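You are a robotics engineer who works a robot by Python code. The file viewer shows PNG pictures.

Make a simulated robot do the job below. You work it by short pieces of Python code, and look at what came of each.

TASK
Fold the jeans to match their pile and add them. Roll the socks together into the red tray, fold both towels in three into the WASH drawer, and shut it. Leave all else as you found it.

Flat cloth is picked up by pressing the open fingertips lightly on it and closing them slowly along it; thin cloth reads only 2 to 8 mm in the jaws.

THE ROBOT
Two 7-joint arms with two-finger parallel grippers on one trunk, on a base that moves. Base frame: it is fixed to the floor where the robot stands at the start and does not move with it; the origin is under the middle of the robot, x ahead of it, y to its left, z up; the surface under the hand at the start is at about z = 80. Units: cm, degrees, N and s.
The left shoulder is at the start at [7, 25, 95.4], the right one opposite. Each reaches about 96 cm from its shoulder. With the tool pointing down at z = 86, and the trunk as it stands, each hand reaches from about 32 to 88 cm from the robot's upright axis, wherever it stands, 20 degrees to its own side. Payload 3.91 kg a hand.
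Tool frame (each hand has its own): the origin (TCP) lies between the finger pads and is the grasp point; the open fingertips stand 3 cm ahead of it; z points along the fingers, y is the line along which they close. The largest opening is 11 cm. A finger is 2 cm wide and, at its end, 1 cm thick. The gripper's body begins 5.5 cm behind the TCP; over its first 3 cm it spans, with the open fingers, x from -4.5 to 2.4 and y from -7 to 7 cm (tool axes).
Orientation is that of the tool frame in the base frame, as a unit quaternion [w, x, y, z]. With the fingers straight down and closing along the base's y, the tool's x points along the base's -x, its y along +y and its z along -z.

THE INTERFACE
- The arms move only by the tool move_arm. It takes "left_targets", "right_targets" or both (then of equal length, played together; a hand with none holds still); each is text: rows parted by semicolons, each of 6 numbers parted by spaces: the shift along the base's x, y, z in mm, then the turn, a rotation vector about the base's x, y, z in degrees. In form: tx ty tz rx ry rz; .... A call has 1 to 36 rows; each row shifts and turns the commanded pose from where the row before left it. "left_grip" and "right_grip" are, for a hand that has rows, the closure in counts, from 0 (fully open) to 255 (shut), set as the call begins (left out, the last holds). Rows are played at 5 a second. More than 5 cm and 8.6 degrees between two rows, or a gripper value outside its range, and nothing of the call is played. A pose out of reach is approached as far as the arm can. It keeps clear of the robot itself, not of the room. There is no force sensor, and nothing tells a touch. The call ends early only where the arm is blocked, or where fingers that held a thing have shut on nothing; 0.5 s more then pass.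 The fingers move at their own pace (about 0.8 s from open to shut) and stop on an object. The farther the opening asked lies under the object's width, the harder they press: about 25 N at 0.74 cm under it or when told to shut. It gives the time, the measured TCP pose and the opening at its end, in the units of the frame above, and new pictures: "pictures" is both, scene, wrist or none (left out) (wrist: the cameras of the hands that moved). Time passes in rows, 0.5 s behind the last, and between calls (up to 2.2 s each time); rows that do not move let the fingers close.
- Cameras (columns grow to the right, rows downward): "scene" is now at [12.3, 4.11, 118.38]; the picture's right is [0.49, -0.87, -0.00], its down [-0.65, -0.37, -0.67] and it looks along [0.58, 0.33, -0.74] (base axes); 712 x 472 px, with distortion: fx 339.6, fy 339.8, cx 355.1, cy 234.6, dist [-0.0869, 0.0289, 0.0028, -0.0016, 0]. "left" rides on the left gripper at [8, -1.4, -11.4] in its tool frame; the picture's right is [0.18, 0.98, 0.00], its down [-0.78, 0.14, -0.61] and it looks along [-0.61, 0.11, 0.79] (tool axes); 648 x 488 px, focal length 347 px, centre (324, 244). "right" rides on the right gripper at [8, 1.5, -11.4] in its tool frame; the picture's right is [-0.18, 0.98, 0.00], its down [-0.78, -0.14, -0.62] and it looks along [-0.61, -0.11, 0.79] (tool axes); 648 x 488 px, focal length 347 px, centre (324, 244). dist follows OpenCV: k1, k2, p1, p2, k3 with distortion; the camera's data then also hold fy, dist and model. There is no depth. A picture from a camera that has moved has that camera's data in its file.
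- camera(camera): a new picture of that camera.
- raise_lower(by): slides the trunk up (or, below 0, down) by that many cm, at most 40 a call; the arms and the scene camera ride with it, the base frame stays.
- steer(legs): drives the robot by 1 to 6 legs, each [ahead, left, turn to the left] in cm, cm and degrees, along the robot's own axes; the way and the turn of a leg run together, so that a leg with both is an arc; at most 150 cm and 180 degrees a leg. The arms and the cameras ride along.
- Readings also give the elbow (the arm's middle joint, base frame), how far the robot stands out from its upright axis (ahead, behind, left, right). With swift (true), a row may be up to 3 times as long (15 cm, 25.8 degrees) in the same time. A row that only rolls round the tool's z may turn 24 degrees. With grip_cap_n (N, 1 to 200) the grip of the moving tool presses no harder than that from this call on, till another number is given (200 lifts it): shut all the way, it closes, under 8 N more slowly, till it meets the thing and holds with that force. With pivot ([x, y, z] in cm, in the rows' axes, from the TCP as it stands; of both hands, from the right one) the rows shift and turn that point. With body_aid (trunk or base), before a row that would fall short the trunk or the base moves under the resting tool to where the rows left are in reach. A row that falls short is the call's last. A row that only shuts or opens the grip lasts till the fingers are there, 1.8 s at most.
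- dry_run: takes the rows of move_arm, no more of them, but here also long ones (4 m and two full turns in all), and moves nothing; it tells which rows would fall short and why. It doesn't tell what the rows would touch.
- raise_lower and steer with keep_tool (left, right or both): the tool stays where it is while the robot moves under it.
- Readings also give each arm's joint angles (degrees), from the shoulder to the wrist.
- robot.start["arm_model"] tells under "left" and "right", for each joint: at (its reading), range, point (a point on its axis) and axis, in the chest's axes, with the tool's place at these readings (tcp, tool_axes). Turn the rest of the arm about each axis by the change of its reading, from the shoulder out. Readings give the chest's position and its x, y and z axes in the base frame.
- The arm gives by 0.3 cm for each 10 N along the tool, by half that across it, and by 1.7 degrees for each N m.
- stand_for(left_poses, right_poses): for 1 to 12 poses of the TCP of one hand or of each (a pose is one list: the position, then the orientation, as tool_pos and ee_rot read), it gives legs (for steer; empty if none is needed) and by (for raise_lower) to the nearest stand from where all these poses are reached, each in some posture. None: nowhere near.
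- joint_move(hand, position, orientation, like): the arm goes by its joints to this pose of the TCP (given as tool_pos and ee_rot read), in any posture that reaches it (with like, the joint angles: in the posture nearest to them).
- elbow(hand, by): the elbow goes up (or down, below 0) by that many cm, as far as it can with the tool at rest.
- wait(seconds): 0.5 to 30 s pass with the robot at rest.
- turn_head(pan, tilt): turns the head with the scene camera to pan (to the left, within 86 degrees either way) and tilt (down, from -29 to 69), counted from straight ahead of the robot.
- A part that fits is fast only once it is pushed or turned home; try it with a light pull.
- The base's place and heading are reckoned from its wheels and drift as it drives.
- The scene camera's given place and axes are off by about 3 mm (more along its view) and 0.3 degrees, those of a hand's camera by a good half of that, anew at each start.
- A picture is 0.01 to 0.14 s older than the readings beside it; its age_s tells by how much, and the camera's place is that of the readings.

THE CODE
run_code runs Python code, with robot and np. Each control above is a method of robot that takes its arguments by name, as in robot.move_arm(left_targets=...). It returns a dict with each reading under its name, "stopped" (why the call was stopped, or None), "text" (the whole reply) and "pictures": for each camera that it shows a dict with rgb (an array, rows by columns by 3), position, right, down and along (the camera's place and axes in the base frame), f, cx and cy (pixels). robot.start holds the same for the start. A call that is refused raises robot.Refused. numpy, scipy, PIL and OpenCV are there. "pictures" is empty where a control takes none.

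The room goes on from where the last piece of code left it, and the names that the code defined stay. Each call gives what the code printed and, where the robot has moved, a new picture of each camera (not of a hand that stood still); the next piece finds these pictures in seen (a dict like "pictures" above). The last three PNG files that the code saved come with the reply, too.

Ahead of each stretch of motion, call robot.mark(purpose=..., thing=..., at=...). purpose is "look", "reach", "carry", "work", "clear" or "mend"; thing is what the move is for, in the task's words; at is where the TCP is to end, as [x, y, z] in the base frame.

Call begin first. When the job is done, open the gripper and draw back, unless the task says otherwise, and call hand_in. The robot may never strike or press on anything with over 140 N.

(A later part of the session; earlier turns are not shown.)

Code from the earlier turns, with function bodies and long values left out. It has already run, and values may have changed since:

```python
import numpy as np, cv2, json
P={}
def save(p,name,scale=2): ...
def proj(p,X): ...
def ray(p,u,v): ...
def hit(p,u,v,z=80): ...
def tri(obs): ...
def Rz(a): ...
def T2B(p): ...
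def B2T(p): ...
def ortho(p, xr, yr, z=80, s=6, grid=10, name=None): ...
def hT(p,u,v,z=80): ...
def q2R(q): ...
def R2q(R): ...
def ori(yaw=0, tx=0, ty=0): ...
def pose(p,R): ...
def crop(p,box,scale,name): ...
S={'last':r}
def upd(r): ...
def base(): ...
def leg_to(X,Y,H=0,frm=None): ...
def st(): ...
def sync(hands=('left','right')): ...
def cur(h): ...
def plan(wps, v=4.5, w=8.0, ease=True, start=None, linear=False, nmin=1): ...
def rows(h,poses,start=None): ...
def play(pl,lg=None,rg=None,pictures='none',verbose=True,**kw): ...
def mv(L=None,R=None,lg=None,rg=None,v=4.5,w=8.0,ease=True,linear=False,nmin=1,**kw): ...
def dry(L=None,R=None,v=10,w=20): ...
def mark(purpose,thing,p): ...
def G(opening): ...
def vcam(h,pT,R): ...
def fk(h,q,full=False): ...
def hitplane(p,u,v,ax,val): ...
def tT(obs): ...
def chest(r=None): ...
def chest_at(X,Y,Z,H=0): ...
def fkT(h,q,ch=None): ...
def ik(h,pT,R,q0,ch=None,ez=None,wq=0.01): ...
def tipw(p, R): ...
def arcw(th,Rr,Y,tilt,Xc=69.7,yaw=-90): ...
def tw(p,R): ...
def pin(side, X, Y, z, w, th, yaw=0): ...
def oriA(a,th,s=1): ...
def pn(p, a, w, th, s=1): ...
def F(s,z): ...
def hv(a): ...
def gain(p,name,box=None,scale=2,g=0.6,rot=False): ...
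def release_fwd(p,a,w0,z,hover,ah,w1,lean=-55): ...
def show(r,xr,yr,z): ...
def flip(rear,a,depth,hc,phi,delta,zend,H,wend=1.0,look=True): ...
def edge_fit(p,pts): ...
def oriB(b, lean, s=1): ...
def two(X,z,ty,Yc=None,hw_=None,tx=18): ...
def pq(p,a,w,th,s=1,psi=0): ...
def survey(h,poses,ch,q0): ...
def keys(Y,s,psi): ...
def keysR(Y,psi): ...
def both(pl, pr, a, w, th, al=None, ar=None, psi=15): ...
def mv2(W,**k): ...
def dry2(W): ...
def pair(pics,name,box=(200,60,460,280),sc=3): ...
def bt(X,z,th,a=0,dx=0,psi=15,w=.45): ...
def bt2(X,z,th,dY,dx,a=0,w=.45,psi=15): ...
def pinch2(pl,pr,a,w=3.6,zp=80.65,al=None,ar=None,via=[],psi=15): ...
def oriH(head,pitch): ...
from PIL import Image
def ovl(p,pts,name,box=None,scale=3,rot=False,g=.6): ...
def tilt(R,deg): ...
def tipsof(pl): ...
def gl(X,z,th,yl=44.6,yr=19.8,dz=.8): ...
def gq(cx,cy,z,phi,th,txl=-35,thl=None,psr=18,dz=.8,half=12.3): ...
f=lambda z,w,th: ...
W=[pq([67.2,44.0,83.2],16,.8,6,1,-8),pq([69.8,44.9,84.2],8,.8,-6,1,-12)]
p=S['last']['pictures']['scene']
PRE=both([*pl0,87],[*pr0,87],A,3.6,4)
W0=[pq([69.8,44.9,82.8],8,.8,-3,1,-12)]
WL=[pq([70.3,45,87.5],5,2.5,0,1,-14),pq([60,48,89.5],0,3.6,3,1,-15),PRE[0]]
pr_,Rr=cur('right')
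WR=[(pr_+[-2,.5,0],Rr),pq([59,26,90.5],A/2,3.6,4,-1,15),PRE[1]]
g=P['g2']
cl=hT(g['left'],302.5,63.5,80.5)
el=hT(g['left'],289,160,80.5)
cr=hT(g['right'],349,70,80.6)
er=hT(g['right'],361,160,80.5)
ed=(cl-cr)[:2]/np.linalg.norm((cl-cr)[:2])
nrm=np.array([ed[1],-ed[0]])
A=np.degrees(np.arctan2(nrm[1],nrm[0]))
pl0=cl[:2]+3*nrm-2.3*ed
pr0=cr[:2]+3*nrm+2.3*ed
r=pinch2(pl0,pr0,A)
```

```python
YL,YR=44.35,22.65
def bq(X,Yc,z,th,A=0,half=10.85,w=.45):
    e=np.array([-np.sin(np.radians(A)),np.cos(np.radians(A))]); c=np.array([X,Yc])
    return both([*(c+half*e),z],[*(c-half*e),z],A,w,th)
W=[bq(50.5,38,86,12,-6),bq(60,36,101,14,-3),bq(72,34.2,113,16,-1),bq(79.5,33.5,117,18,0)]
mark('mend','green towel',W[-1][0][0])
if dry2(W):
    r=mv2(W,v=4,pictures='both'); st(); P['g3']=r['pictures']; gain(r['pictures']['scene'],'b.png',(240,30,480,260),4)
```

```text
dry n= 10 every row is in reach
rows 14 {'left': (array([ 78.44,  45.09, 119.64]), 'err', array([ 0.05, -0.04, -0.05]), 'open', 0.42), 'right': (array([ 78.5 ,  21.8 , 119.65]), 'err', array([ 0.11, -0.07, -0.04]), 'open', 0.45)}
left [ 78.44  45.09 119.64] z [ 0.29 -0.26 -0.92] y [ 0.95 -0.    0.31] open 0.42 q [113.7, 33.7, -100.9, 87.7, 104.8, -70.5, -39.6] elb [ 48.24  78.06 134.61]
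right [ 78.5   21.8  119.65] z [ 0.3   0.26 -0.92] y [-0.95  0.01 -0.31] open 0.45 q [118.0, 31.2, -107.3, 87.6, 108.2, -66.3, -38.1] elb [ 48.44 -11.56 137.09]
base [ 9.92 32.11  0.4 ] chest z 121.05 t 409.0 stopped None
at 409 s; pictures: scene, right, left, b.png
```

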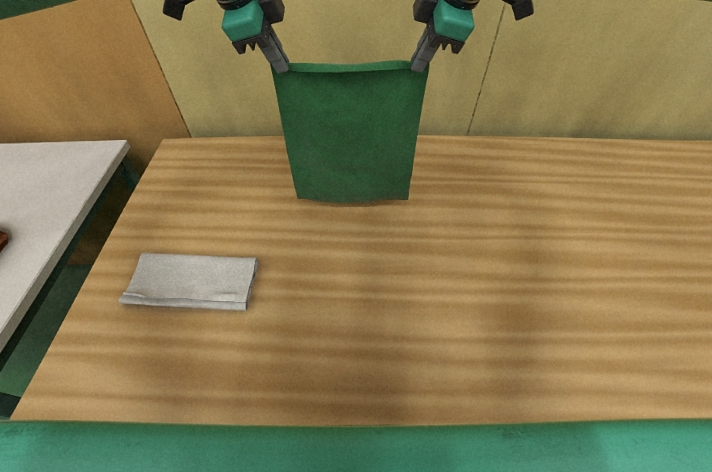

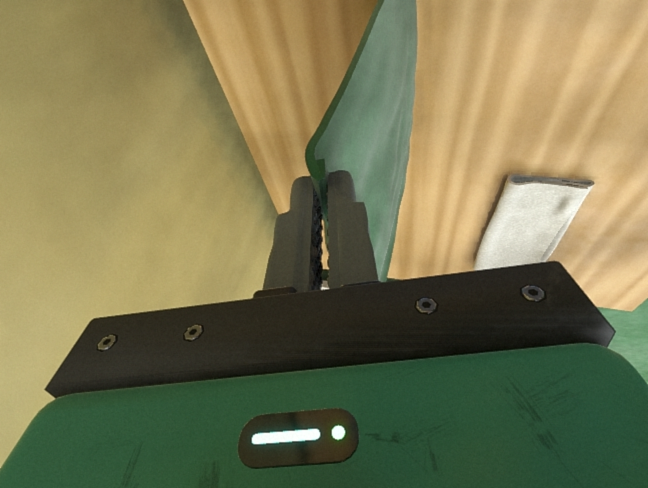

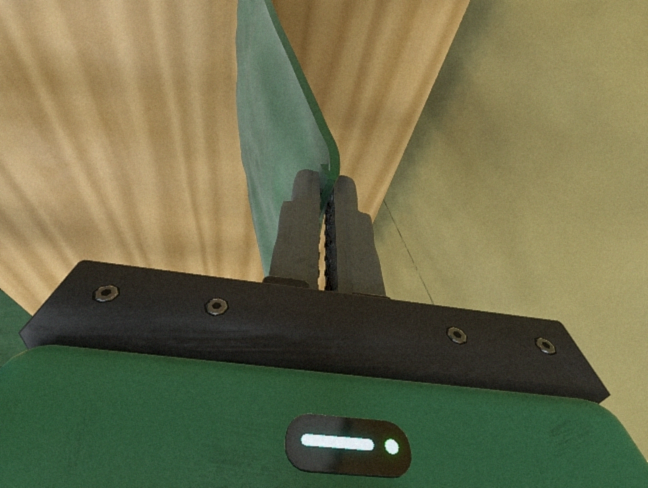

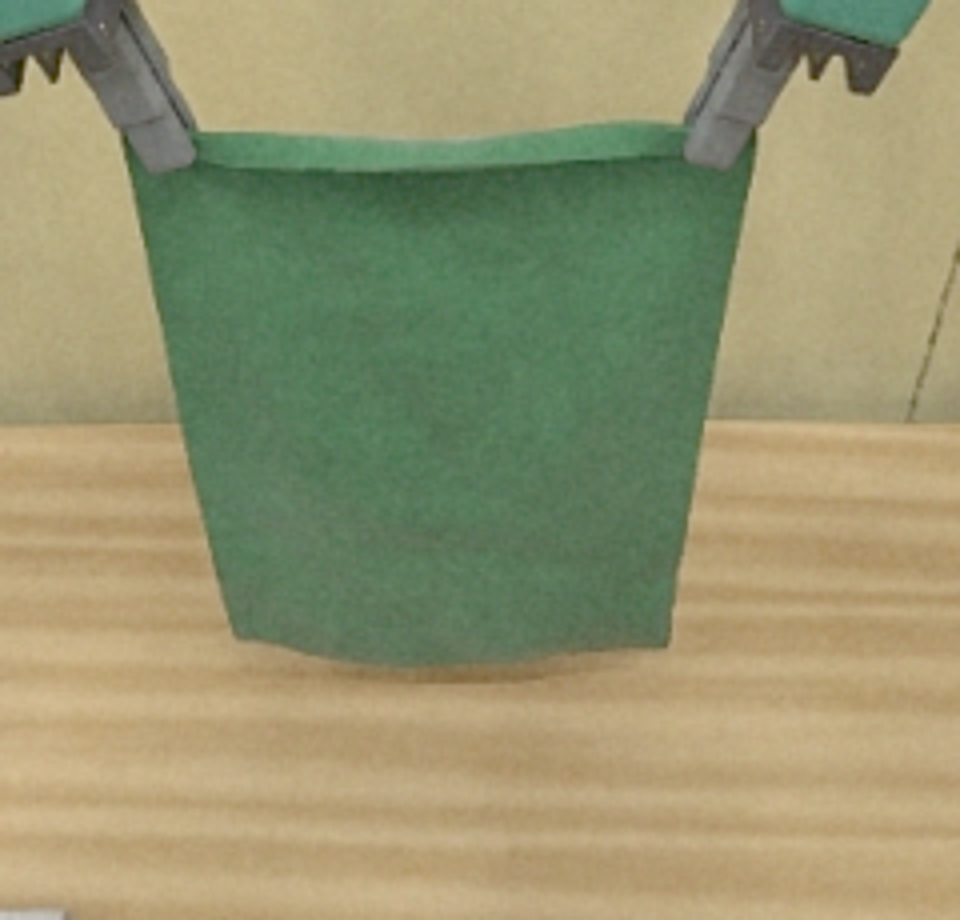

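```python
p=P['g3']['scene']
print([hitplane(p,u,v,0,79.5) for u,v in [(298.5,189.5+9),(352,205),(408,199)]])
W=[bq(79.3,33.5,112.6,18),bq(74.2,33.5,110.6,18),bq(64.7,33.5,102.5,18),bq(54.2,33.5,92.3,18),bq(46,33.5,82.3,18)]
mark('work','green towel',W[-1][0][0])
if dry2(W):
    r=mv2(W,v=3.5,pictures='both'); st(); P['g4']=r['pictures']; ortho(r['pictures']['scene'],(35,90),(5,65),80.4,12,10,'b.png')
```

```text
[array([79.5 , 46.2 , 84.57]), array([79.5 , 33.38, 82.3 ]), array([79.5 , 19.92, 84.5 ])]
dry n= 11 every row is in reach
rows 16 {'left': (array([44.94, 45.13, 84.88]), 'err', array([ 0.05,  0.  , -0.11]), 'open', 0.42), 'right': (array([45.03, 21.74, 84.92]), 'err', array([ 0.14, -0.13, -0.07]), 'open', 0.45)}
left [44.94 45.13 84.88] z [ 0.29 -0.26 -0.92] y [0.95 0.   0.3 ] open 0.42 q [81.0, 44.1, -123.5, 140.5, 30.2, -62.2, 21.2] elb [ 46.    84.15 115.39]
right [45.03 21.74 84.92] z [ 0.3   0.26 -0.92] y [-0.95  0.   -0.31] open 0.45 q [85.5, 37.2, -127.8, 139.8, 29.7, -62.5, 29.5] elb [ 49.76 -15.33 117.31]
base [ 9.93 32.11  0.4 ] chest z 121.09 t 413.0 stopped None
at 413 s; pictures: scene, right, left, b.png
```

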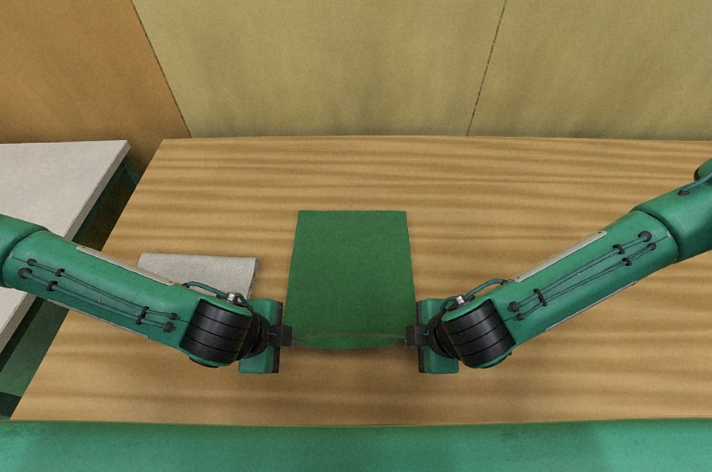

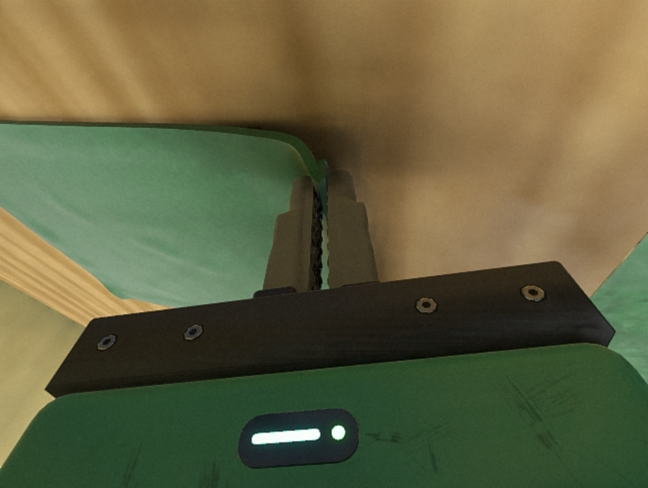

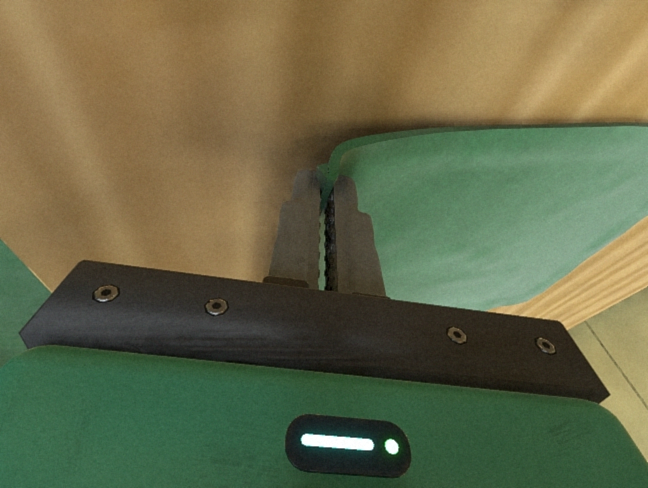

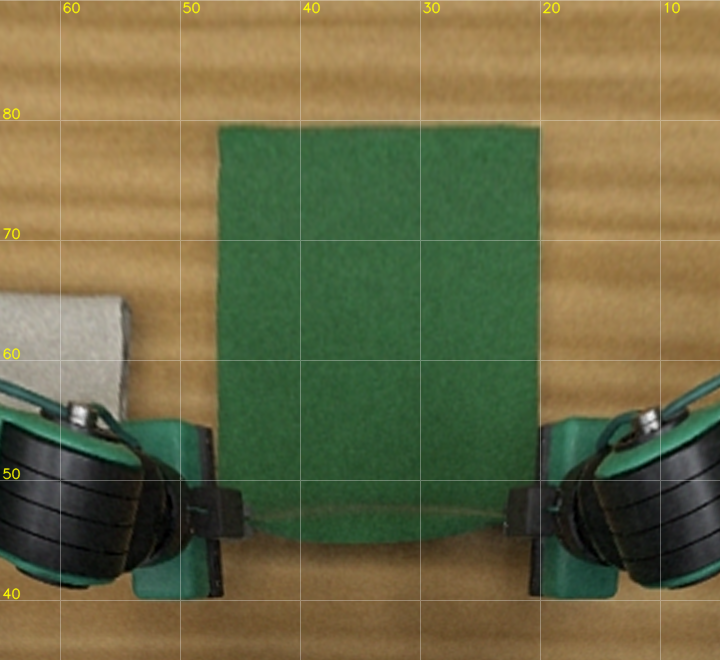

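```python
W=[bq(48,33.5,85,5),bq(53,33.5,86.6,-15),bq(58.5,33.5,85.4,-34),bq(62.6,33.5,82.5,-46)]
mark('work','green towel',W[-1][0][0])
if dry2(W):
    r=mv2(W,v=2.6,pictures='both'); st(); P['g5']=r['pictures']; ortho(r['pictures']['scene'],(35,90),(5,65),80.8,12,10,'b.png')
```

```text
dry n= 9 every row is in reach
rows 11 {'left': (array([64.63, 45.11, 84.62]), 'err', array([ 0.1 , -0.01, -0.05]), 'open', 0.4), 'right': (array([64.68, 21.84, 84.56]), 'err', array([ 0.15, -0.04, -0.11]), 'open', 0.42)}
left [64.63 45.11 84.62] z [-0.69 -0.26 -0.67] y [ 0.7  -0.   -0.72] open 0.4 q [81.0, 24.6, -112.3, 70.0, 134.0, -87.0, -49.2] elb [ 53.25  72.55 114.59]
right [64.68 21.84 84.56] z [-0.69  0.26 -0.67] y [-0.7   0.    0.72] open 0.42 q [81.7, 22.9, -113.6, 70.0, 135.4, -85.1, -48.2] elb [ 54.08  -6.32 114.97]
base [ 9.93 32.11  0.4 ] chest z 121.15 t 415.7 stopped None
at 416 s; pictures: scene, right, left, b.png
```

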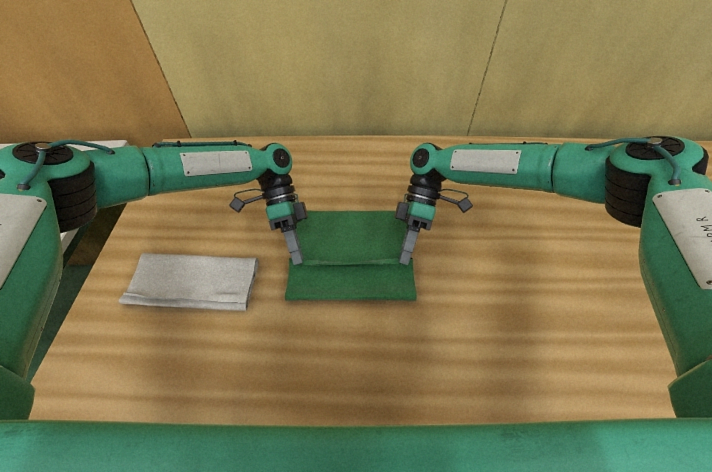

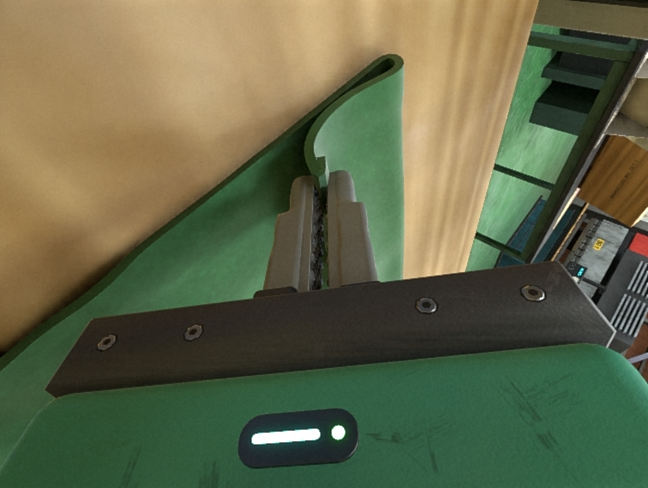

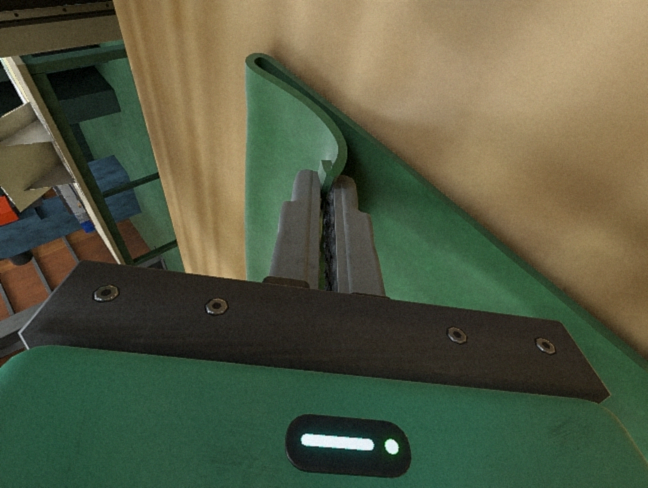

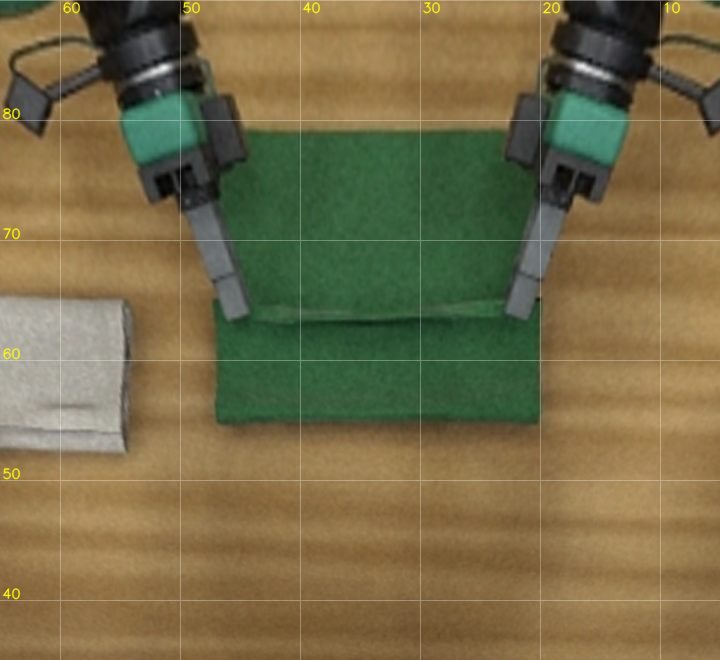

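```python
mark('clear','green towel',bq(69,33.5,83,-40,w=1.9)[0][0])
r=mv2([bq(63.2,33.5,81.9,-44,w=1.9)],lg=G(1.9),rg=G(1.9),nmin=2,ease=False,pictures='both')
gain(r['pictures']['left'],'a.png',(200,30,460,260),3,.7);gain(r['pictures']['right'],'b.png',(200,30,460,260),3,.7)
```

```text
rows 2 {'left': (array([64.61, 45.16, 84.52]), 'err', array([ 0.08,  0.04, -0.12]), 'open', 1.9), 'right': (array([64.7 , 21.82, 84.56]), 'err', array([ 0.17, -0.06, -0.08]), 'open', 1.92)}
at 417 s; pictures: scene, right, left, a.png, b.png
```

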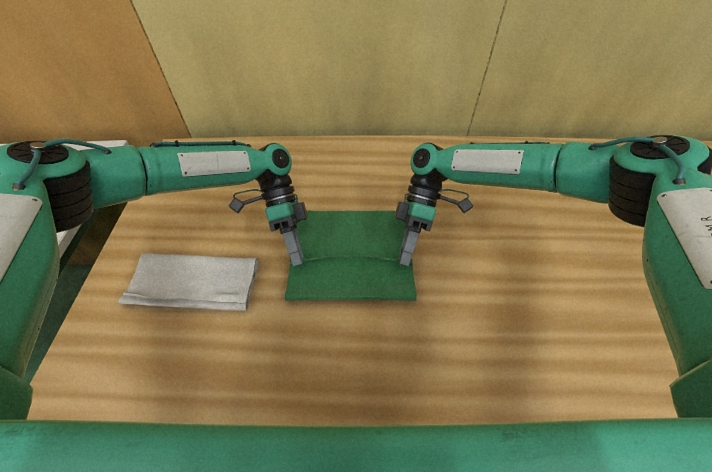

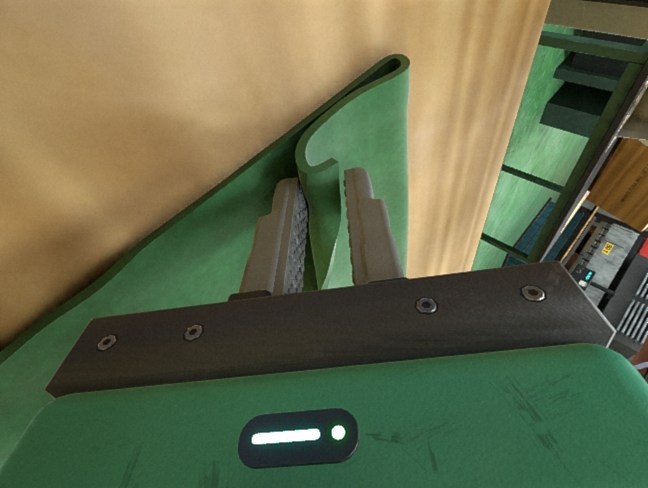

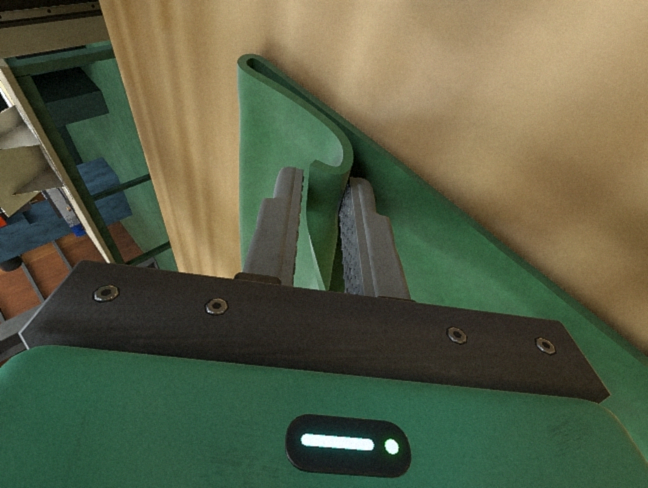

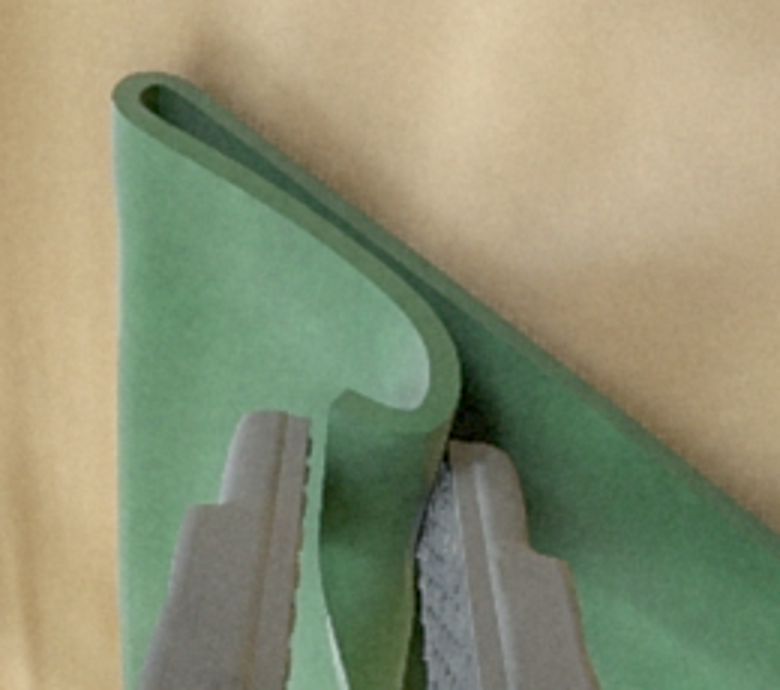

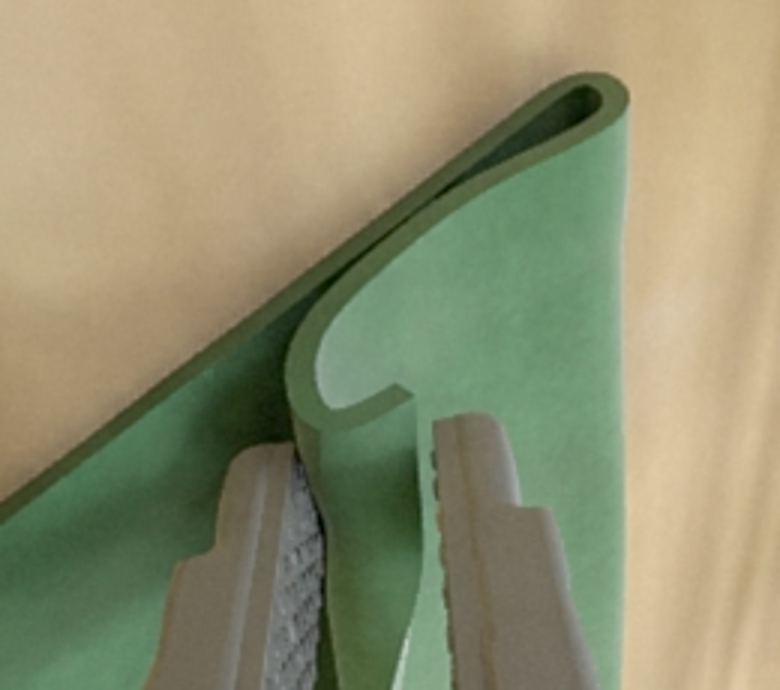

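```python
W=[bq(66,33.5,81.6,-34,w=1.9),bq(69,33.5,81.7,-24,w=1.9)]
PRE=both([76.2,44.5,86],[76.2,22.4,86],180,3.6,4)
W2=[bq(72.5,33.5,84.5,-15,w=2.5),PRE]
if dry2(W+W2):
    mv2(W,v=2.2,ease=False)
    mark('reach','green towel',PRE[0][0])
    r=mv2(W2,lg=G(3.6),rg=G(3.6),v=3,pictures='both'); st(); P['g6']=r['pictures']; ortho(r['pictures']['scene'],(35,90),(5,65),80.8,12,10,'b.png')
```

```text
dry n= 6 every row is in reach
rows 3 {'left': (array([69.36, 45.11, 84.6 ]), 'err', array([ 0.05, -0.02, -0.13]), 'open', 1.9), 'right': (array([69.41, 21.86, 84.72]), 'err', array([ 0.1 , -0.01, -0.01]), 'open', 1.92)}
rows 5 {'left': (array([78.28, 45.28, 88.72]), 'err', array([ 0.08,  0.01, -0.05]), 'open', 3.6), 'right': (array([78.23, 21.63, 88.69]), 'err', array([ 0.03,  0.01, -0.08]), 'open', 3.62)}
left [78.28 45.28 88.72] z [-0.07 -0.26 -0.96] y [ 1.   -0.   -0.07] open 3.6 q [90.5, 26.0, -112.6, 73.1, 112.7, -61.4, -50.8] elb [ 53.42  73.43 120.51]
right [78.23 21.63 88.69] z [-0.07  0.26 -0.96] y [-1.    0.    0.07] open 3.62 q [91.8, 24.3, -114.8, 73.5, 113.7, -59.5, -48.7] elb [ 54.32  -7.2  121.29]
base [ 9.93 32.11  0.4 ] chest z 120.95 t 419.7 stopped None
at 420 s; pictures: scene, right, left, b.png
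```

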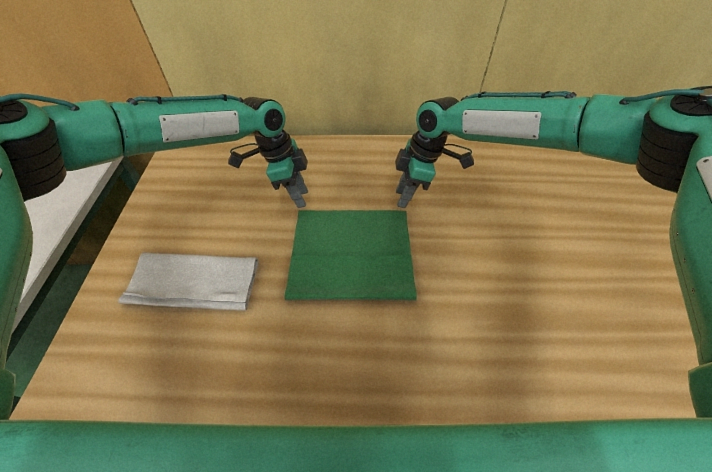

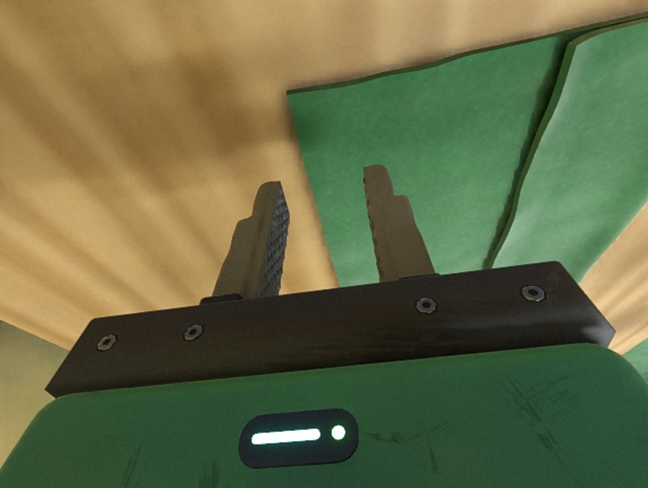

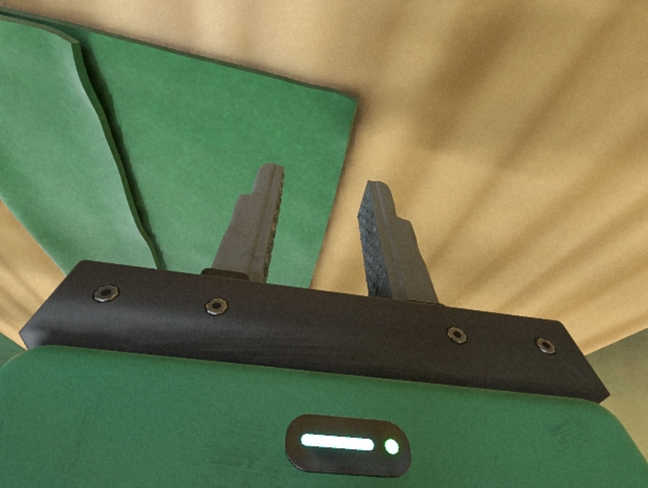

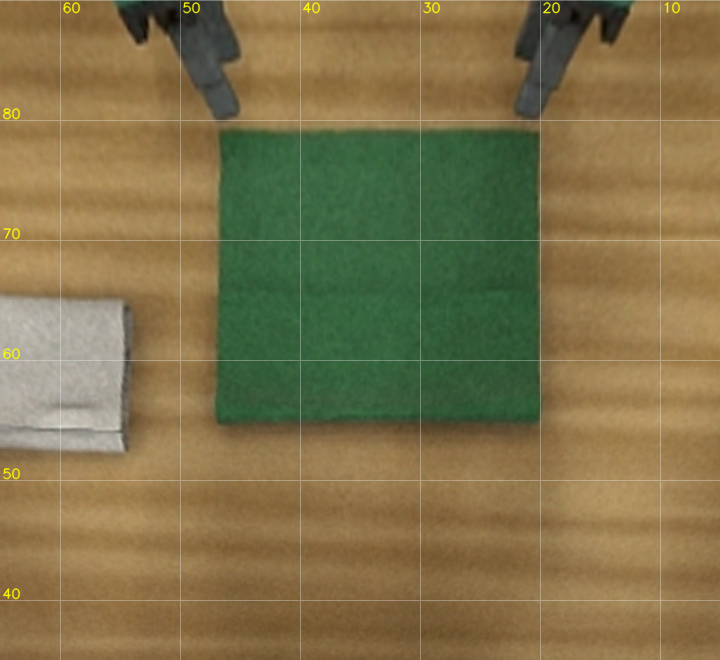

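```python
g=P['g6']
cl=hT(g['left'],357.5,101,80.55); cr=hT(g['right'],287,94,80.55); print(cl,cr,np.linalg.norm(cl-cr))
print('inner edge',hT(g['left'],72,45,81.2),hT(g['left'],120,170,81.1),hT(g['right'],577,43,81.2),hT(g['right'],527,170,81.1))
pl0=cl[:2]+[-3,-2.3]; pr0=cr[:2]+[-3,2.3]
assert np.linalg.norm(pl0-[76.2,44.5])<1 and np.linalg.norm(pr0-[76.2,22.4])<1
mark('reach','green towel',both([*pl0,80.65],[*pr0,80.65],180,3.6,4)[0][0])
r=pinch2(pl0,pr0,180); st()
gain(r['pictures']['left'],'a.png',(200,80,460,300),3,.7);gain(r['pictures']['right'],'b.png',(200,80,460,300),3,.7)
```

```text
[78.97 46.24 80.55] [79.   20.23 80.55] 26.007238159188873
inner edge [64.69 46.15 81.2 ] [64.55 37.93 81.1 ] [64.68 20.7  81.2 ] [64.7 28.9 81.1]
rows 1 {'left': (array([78.05, 44.74, 85.34]), 'err', array([ 0.08,  0.02, -0.08]), 'open', 3.6), 'right': (array([77.98, 21.68, 85.41]), 'err', array([-0.02, -0.08, -0.01]), 'open', 3.62)}
rows 2 {'left': (array([78.08, 44.71, 83.45]), 'err', array([ 0.11, -0.01,  0.03]), 'open', 3.59), 'right': (array([78.04, 21.73, 83.4 ]), 'err', array([ 0.04, -0.03, -0.02]), 'open', 3.63)}
rows 1 {'left': (array([77.52, 44.76, 83.46]), 'err', array([0.2 , 0.04, 0.06]), 'open', 2.0), 'right': (array([77.34, 21.71, 83.42]), 'err', array([-0.01, -0.05,  0.02]), 'open', 1.94)}
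rows 2 {'left': (array([76.87, 44.58, 83.51]), 'err', array([ 0.07, -0.13,  0.02]), 'open', 0.39), 'right': (array([76.83, 21.71, 83.43]), 'err', array([ 0.01, -0.04, -0.06]), 'open', 0.44)}
left [76.87 44.58 83.51] z [-0.2  -0.26 -0.94] y [ 0.98  0.   -0.21] open 0.39 q [84.4, 22.6, -111.8, 66.0, 116.3, -65.4, -54.2] elb [ 54.11  71.24 116.7 ]
right [76.83 21.71 83.43] z [-0.2   0.26 -0.94] y [-0.98  0.    0.21] open 0.44 q [85.2, 21.5, -113.5, 66.2, 117.3, -64.1, -52.8] elb [ 54.76  -5.4  117.12]
base [ 9.92 32.11  0.4 ] chest z 121.03 t 423.1 stopped None
at 423 s; pictures: scene, right, left, a.png, b.png
```

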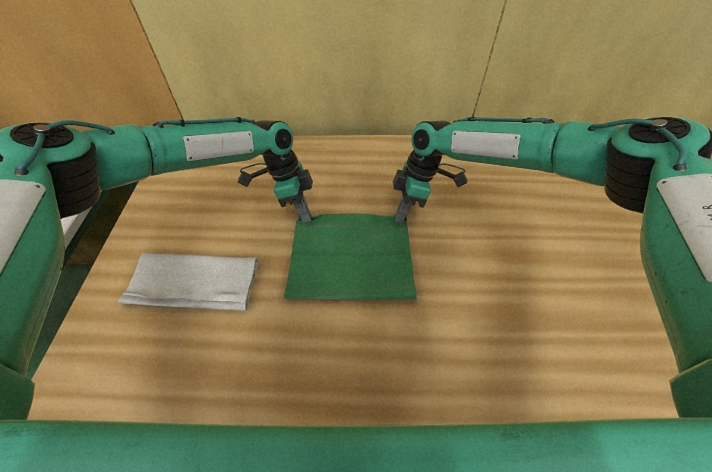

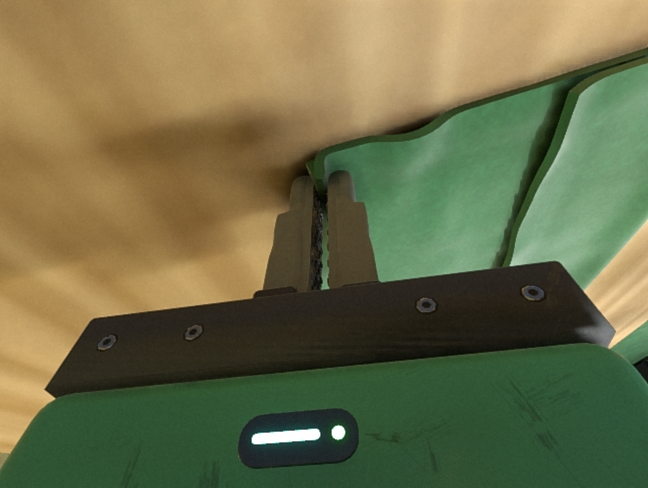

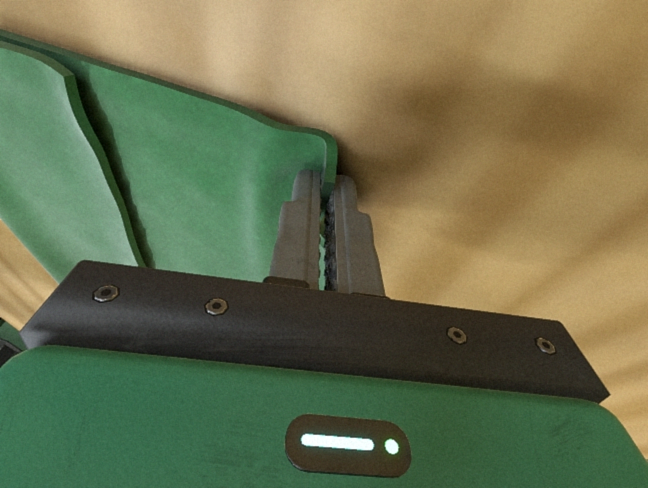

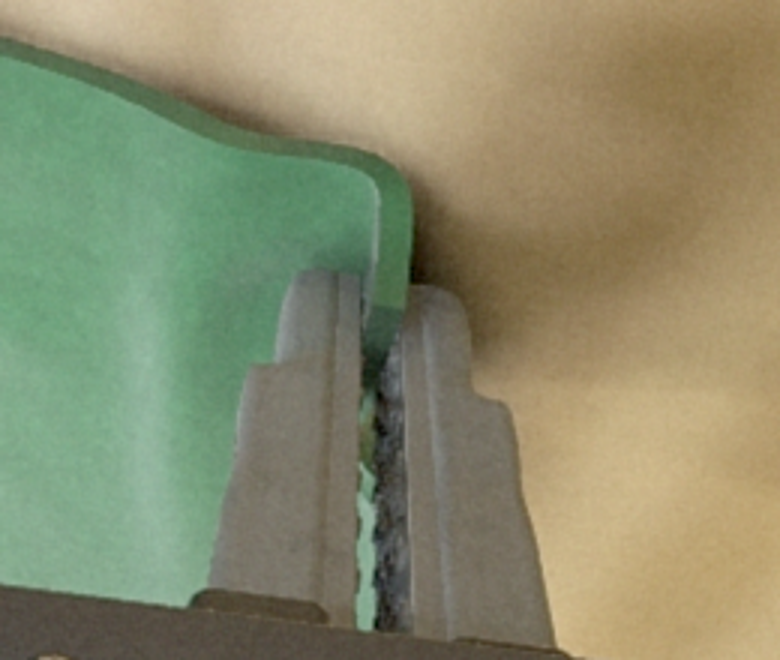

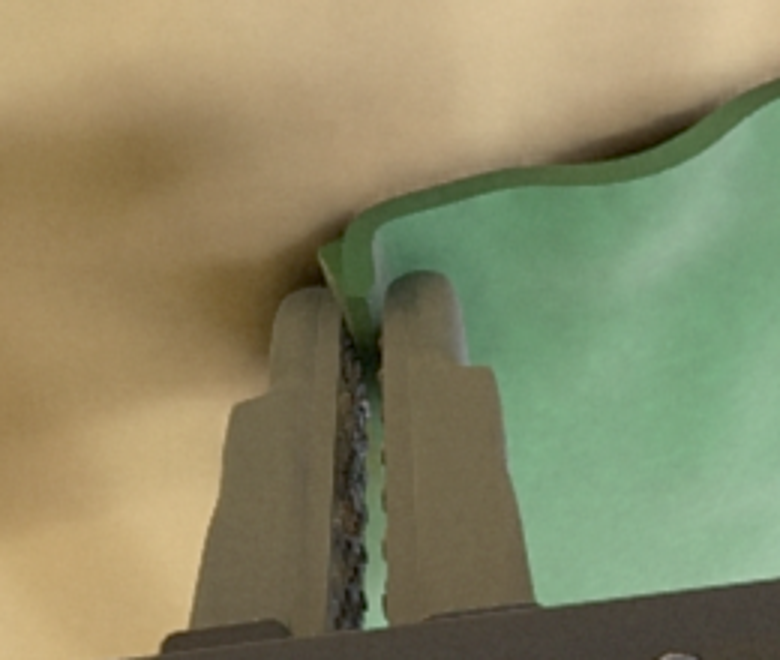

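```python
def bf(X,z,th,w=.45,dY=0): return both([X,pl0[1]+dY+.1,z],[X,pr0[1]+dY,z],180,w,th)
W=[bf(74,84.2,4,dY=.05),bf(68,87.2,-16,dY=.1),bf(61.5,86,-35,dY=.2),bf(57.0,82.9,-47,dY=.25)]
mark('work','green towel',W[-1][0][0])
if dry2(W):
    r=mv2(W,v=2.6,pictures='both'); st(); P['g7']=r['pictures']; ortho(r['pictures']['scene'],(35,90),(5,65),81.2,12,10,'b.png')
```

```text
dry n= 8 every row is in reach
rows 12 {'left': (array([55.  , 45.1 , 84.95]), 'err', array([-0.03,  0.03, -0.09]), 'open', 0.37), 'right': (array([55.05, 21.94, 84.97]), 'err', array([ 0.01, -0.06, -0.07]), 'open', 0.43)}
left [55.   45.1  84.95] z [ 0.7  -0.27 -0.66] y [0.68 0.   0.73] open 0.37 q [77.3, 42.5, -124.9, 132.5, -2.1, -68.1, 26.0] elb [ 46.2   83.31 113.3 ]
right [55.05 21.94 84.97] z [ 0.71  0.26 -0.66] y [-0.68  0.01 -0.73] open 0.43 q [78.5, 37.6, -126.0, 131.9, -0.5, -71.7, 29.3] elb [ 48.89 -15.57 113.5 ]
base [ 9.93 32.11  0.4 ] chest z 121.11 t 426.0 stopped None
at 426 s; pictures: scene, right, left, b.png
```

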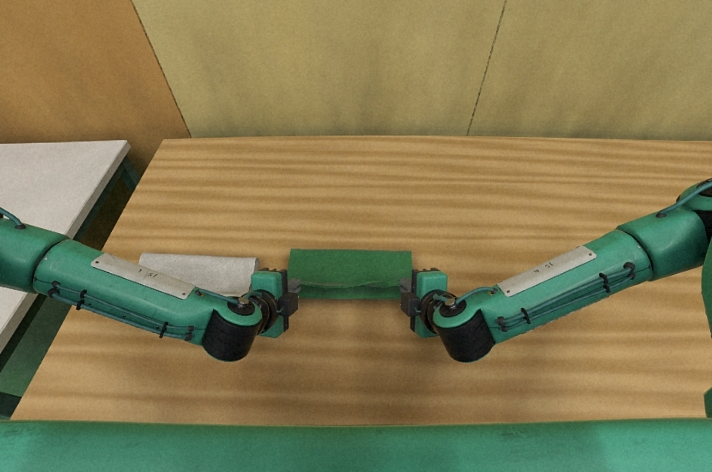

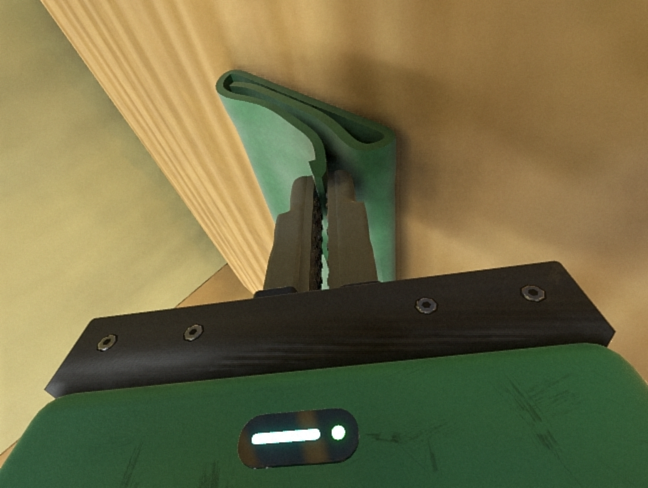

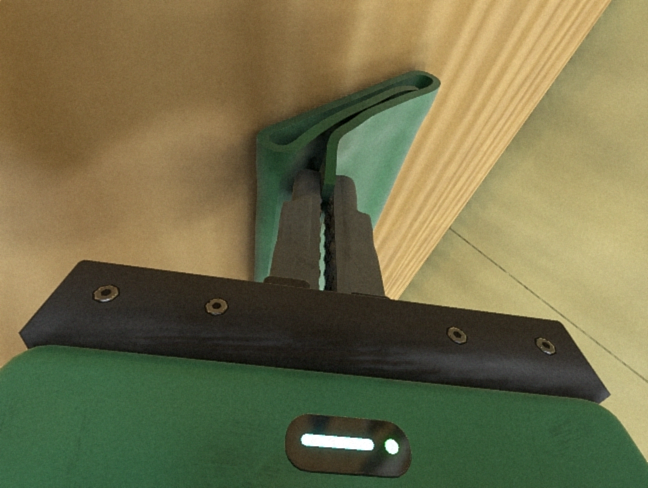

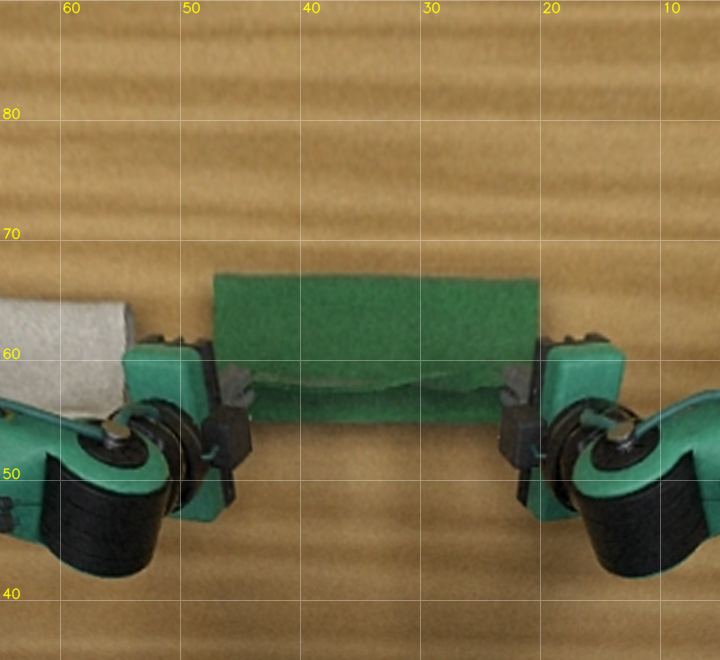

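```python
W0=[bf(56.5,82.7,-44,w=1.9,dY=.25)]
W=[bf(53.5,82.5,-32,w=1.9,dY=.25),bf(50.8,82.5,-25,w=1.9,dY=.25)]
W2=[bf(49.5,86,-20,w=1.9,dY=.25),(tw([54,53,95],ori(-80,-15,-20)),tw([54,13,95],ori(80,15,-20)))]
mark('clear','green towel',W2[-1][0][0])
if dry2(W0+W+W2):
    mv2(W0,lg=G(1.9),rg=G(1.9),nmin=3,ease=False)
    mv2(W,v=2.2,ease=False)
    r=mv2(W2,v=4,pictures='both'); st(); P['g8']=r['pictures']; ortho(r['pictures']['scene'],(35,90),(5,90),81.2,10,10,'b.png')
```

```text
dry n= 7 every row is in reach
rows 3 {'left': (array([55.19, 45.09, 85.36]), 'err', array([ 0.02,  0.02, -0.08]), 'open', 1.87), 'right': (array([55.23, 21.99, 85.44]), 'err', array([ 0.06, -0.01, -0.  ]), 'open', 1.93)}
rows 3 {'left': (array([50.47, 45.04, 85.48]), 'err', array([ 0.04, -0.03, -0.05]), 'open', 1.87), 'right': (array([50.43, 21.96, 85.49]), 'err', array([-0.  , -0.05, -0.04]), 'open', 1.93)}
rows 6 {'left': (array([53.07, 53.79, 97.61]), 'err', array([ 0.08,  0.03, -0.11]), 'open', 1.87), 'right': (array([53.  , 12.18, 97.64]), 'err', array([ 0.02, -0.06, -0.08]), 'open', 1.93)}
left [53.07 53.79 97.61] z [ 0.33 -0.26 -0.91] y [0.93 0.21 0.28] open 1.87 q [107.6, 62.9, -122.8, 139.9, 63.2, -54.4, 4.1] elb [ 35.69  92.38 126.  ]
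right [53.   12.18 97.64] z [ 0.34  0.25 -0.91] y [-0.93  0.22 -0.29] open 1.93 q [107.0, 61.5, -122.1, 140.6, 61.8, -55.4, 7.5] elb [ 37.2  -26.78 126.1 ]
base [ 9.93 32.11  0.4 ] chest z 121.07 t 430.1 stopped None
at 430 s; pictures: scene, right, left, b.png
```

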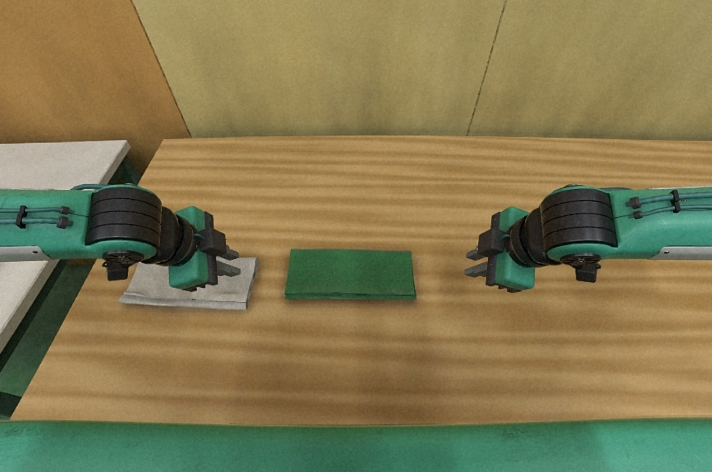

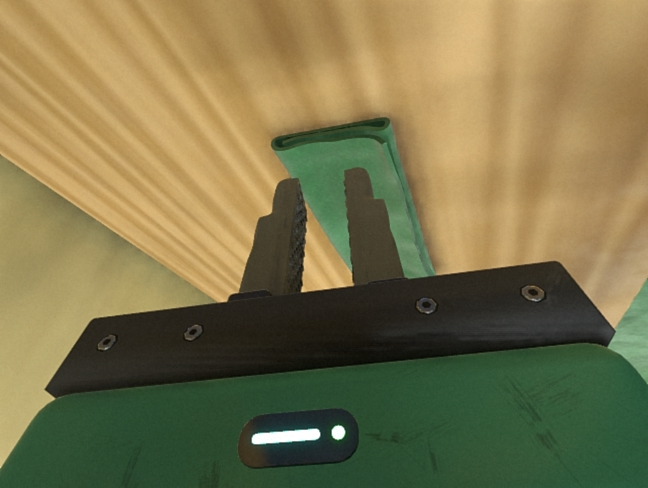

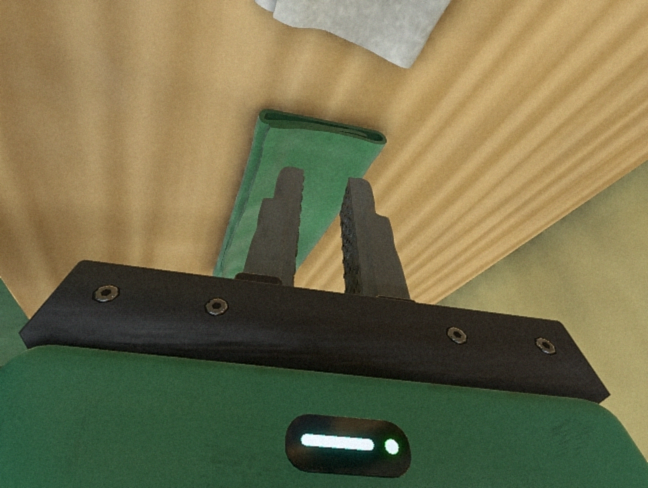

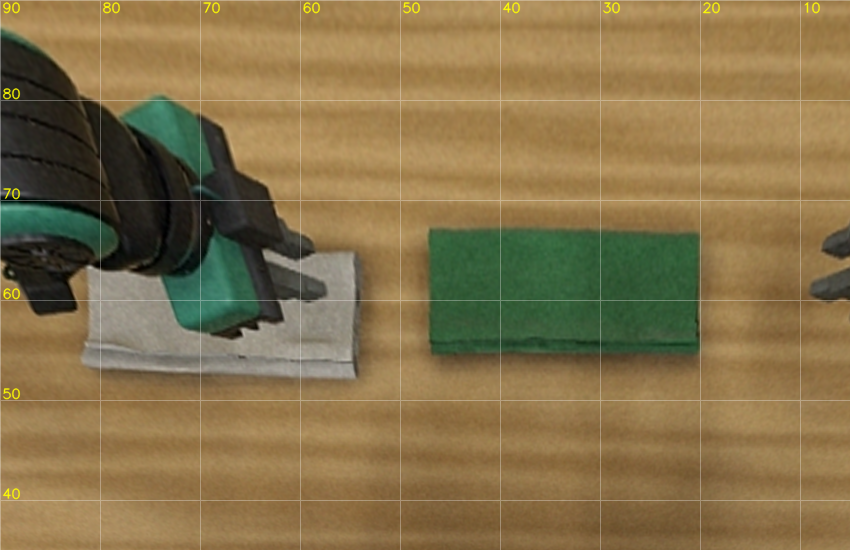

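```python
g=P['g5']
for u,v in [(497,167),(478,235),(533,100),(540,42)]: print(hT(g['right'],u,v,0))
for u,v in [(158,178),(175,243),(118,100),(135,200)]: print(hT(g['left'],u,v,0))
print(list(P.keys())); print(S['last']['stands out'], S['last']['trunk travel left (down, up)'])
Image.fromarray(robot.start['pictures']['scene']['rgb']).resize((1424,944),Image.BICUBIC).save('a.png')
```

```text
[-253.15  301.73    0.  ]
[-256.15  430.41    0.  ]
[-310.9   252.36    0.  ]
[-272.27  176.16    0.  ]
[-248.66 -247.11    0.  ]
[-254.58 -380.13    0.  ]
[-311.15 -184.63    0.  ]
[-411.99 -431.22    0.  ]
['s0', 'l0', 'r0', 's1', 's2', 'r2', 'l2', 's3', 'pile1', 's4', 'pile2', 'body', 's5', 'l5', 'r5', 'l6', 'r6', 's7', 'l7', 'r7', 's8', 's9', 's10', 'l10', 's11', 's12', 'l13', 'r13', 's13', 's14', 'l15', 'r15', 'l16', 's16', 's17', 'l17', 's18', 'r18', 's19', 'r19', 'r20', 'n_scene', 'n_left', 'n_right', 'gsp', 'glay', 'g1', 'g2', 'g3', 'g4', 'g5', 'g6', 'g7', 'g8']
[47.0, 29.0, 67.0, 67.0] [-64.6, 29.4]
at 430 s; pictures: a.png
```

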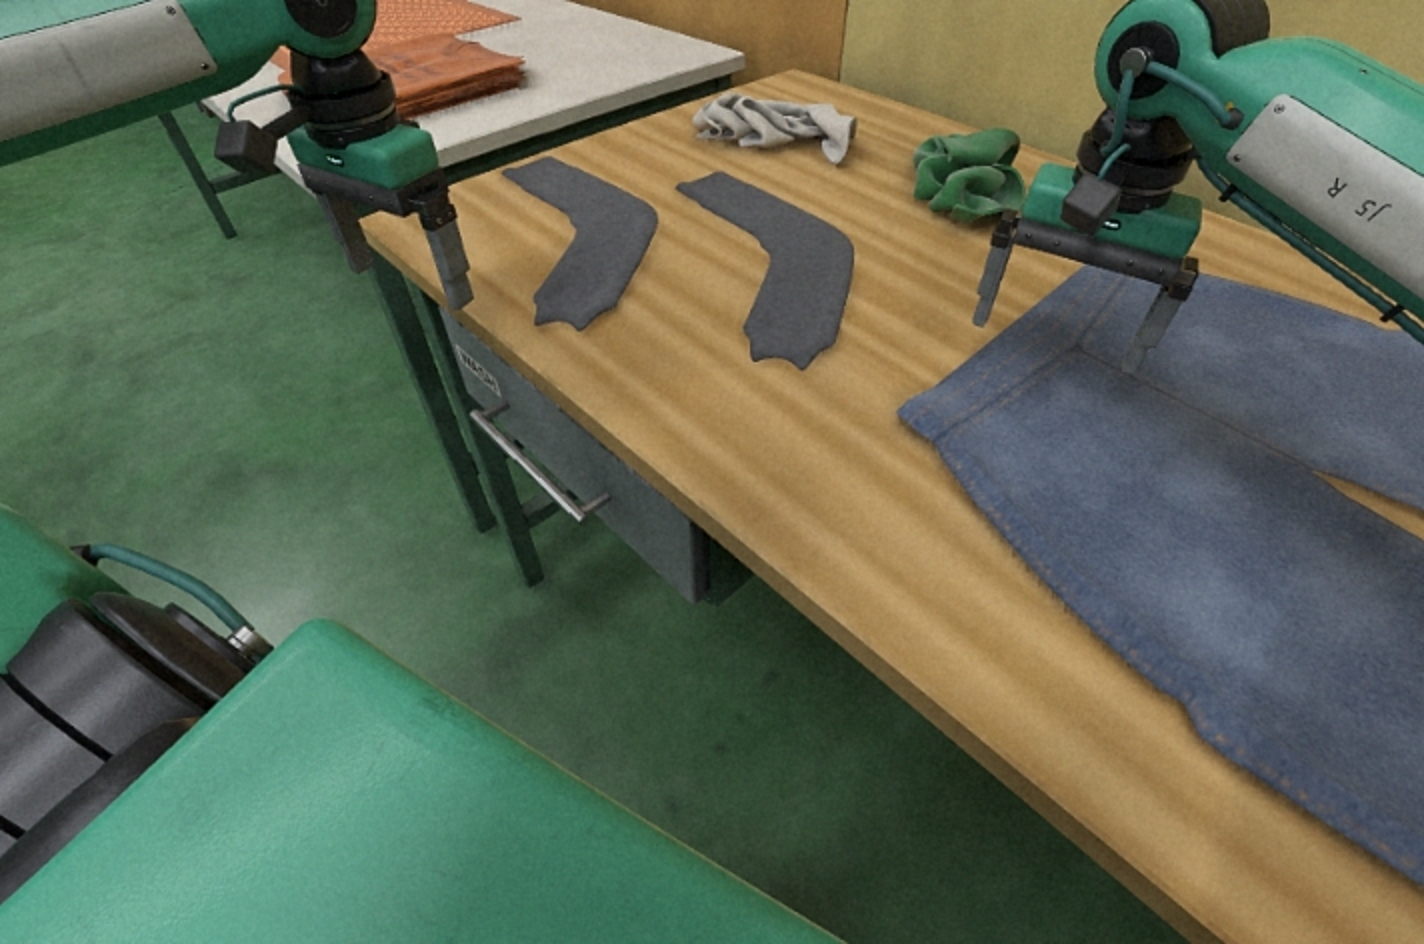

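```python
leg=leg_to(-22,51,0); print(leg)
mark('reach','WASH drawer',[21,31,97.6])
r=upd(robot.steer(legs=[leg] if np.ndim(leg)==1 else leg)); sync(); st()
P['d0']=r['pictures']; gain(r['pictures']['scene'],'b.png',(200,150,520,400),4,.6)
```

```text
[-31.86, 19.0, -0.4]
left [19.45 72.53 97.62] z [ 0.34 -0.25 -0.91] y [0.93 0.22 0.28] open 1.87 q [107.7, 62.9, -122.8, 139.9, 63.2, -54.4, 4.2] elb [  1.84 110.96 126.09]
right [19.62 30.96 97.68] z [ 0.34  0.25 -0.91] y [-0.93  0.21 -0.29] open 1.93 q [107.0, 61.3, -122.0, 140.5, 61.8, -55.4, 7.6] elb [  3.91  -8.06 126.08]
base [-23.65  50.87   0.6 ] chest z 121.06 t 433.1 stopped None
at 433 s; pictures: scene, right, left, b.png
```

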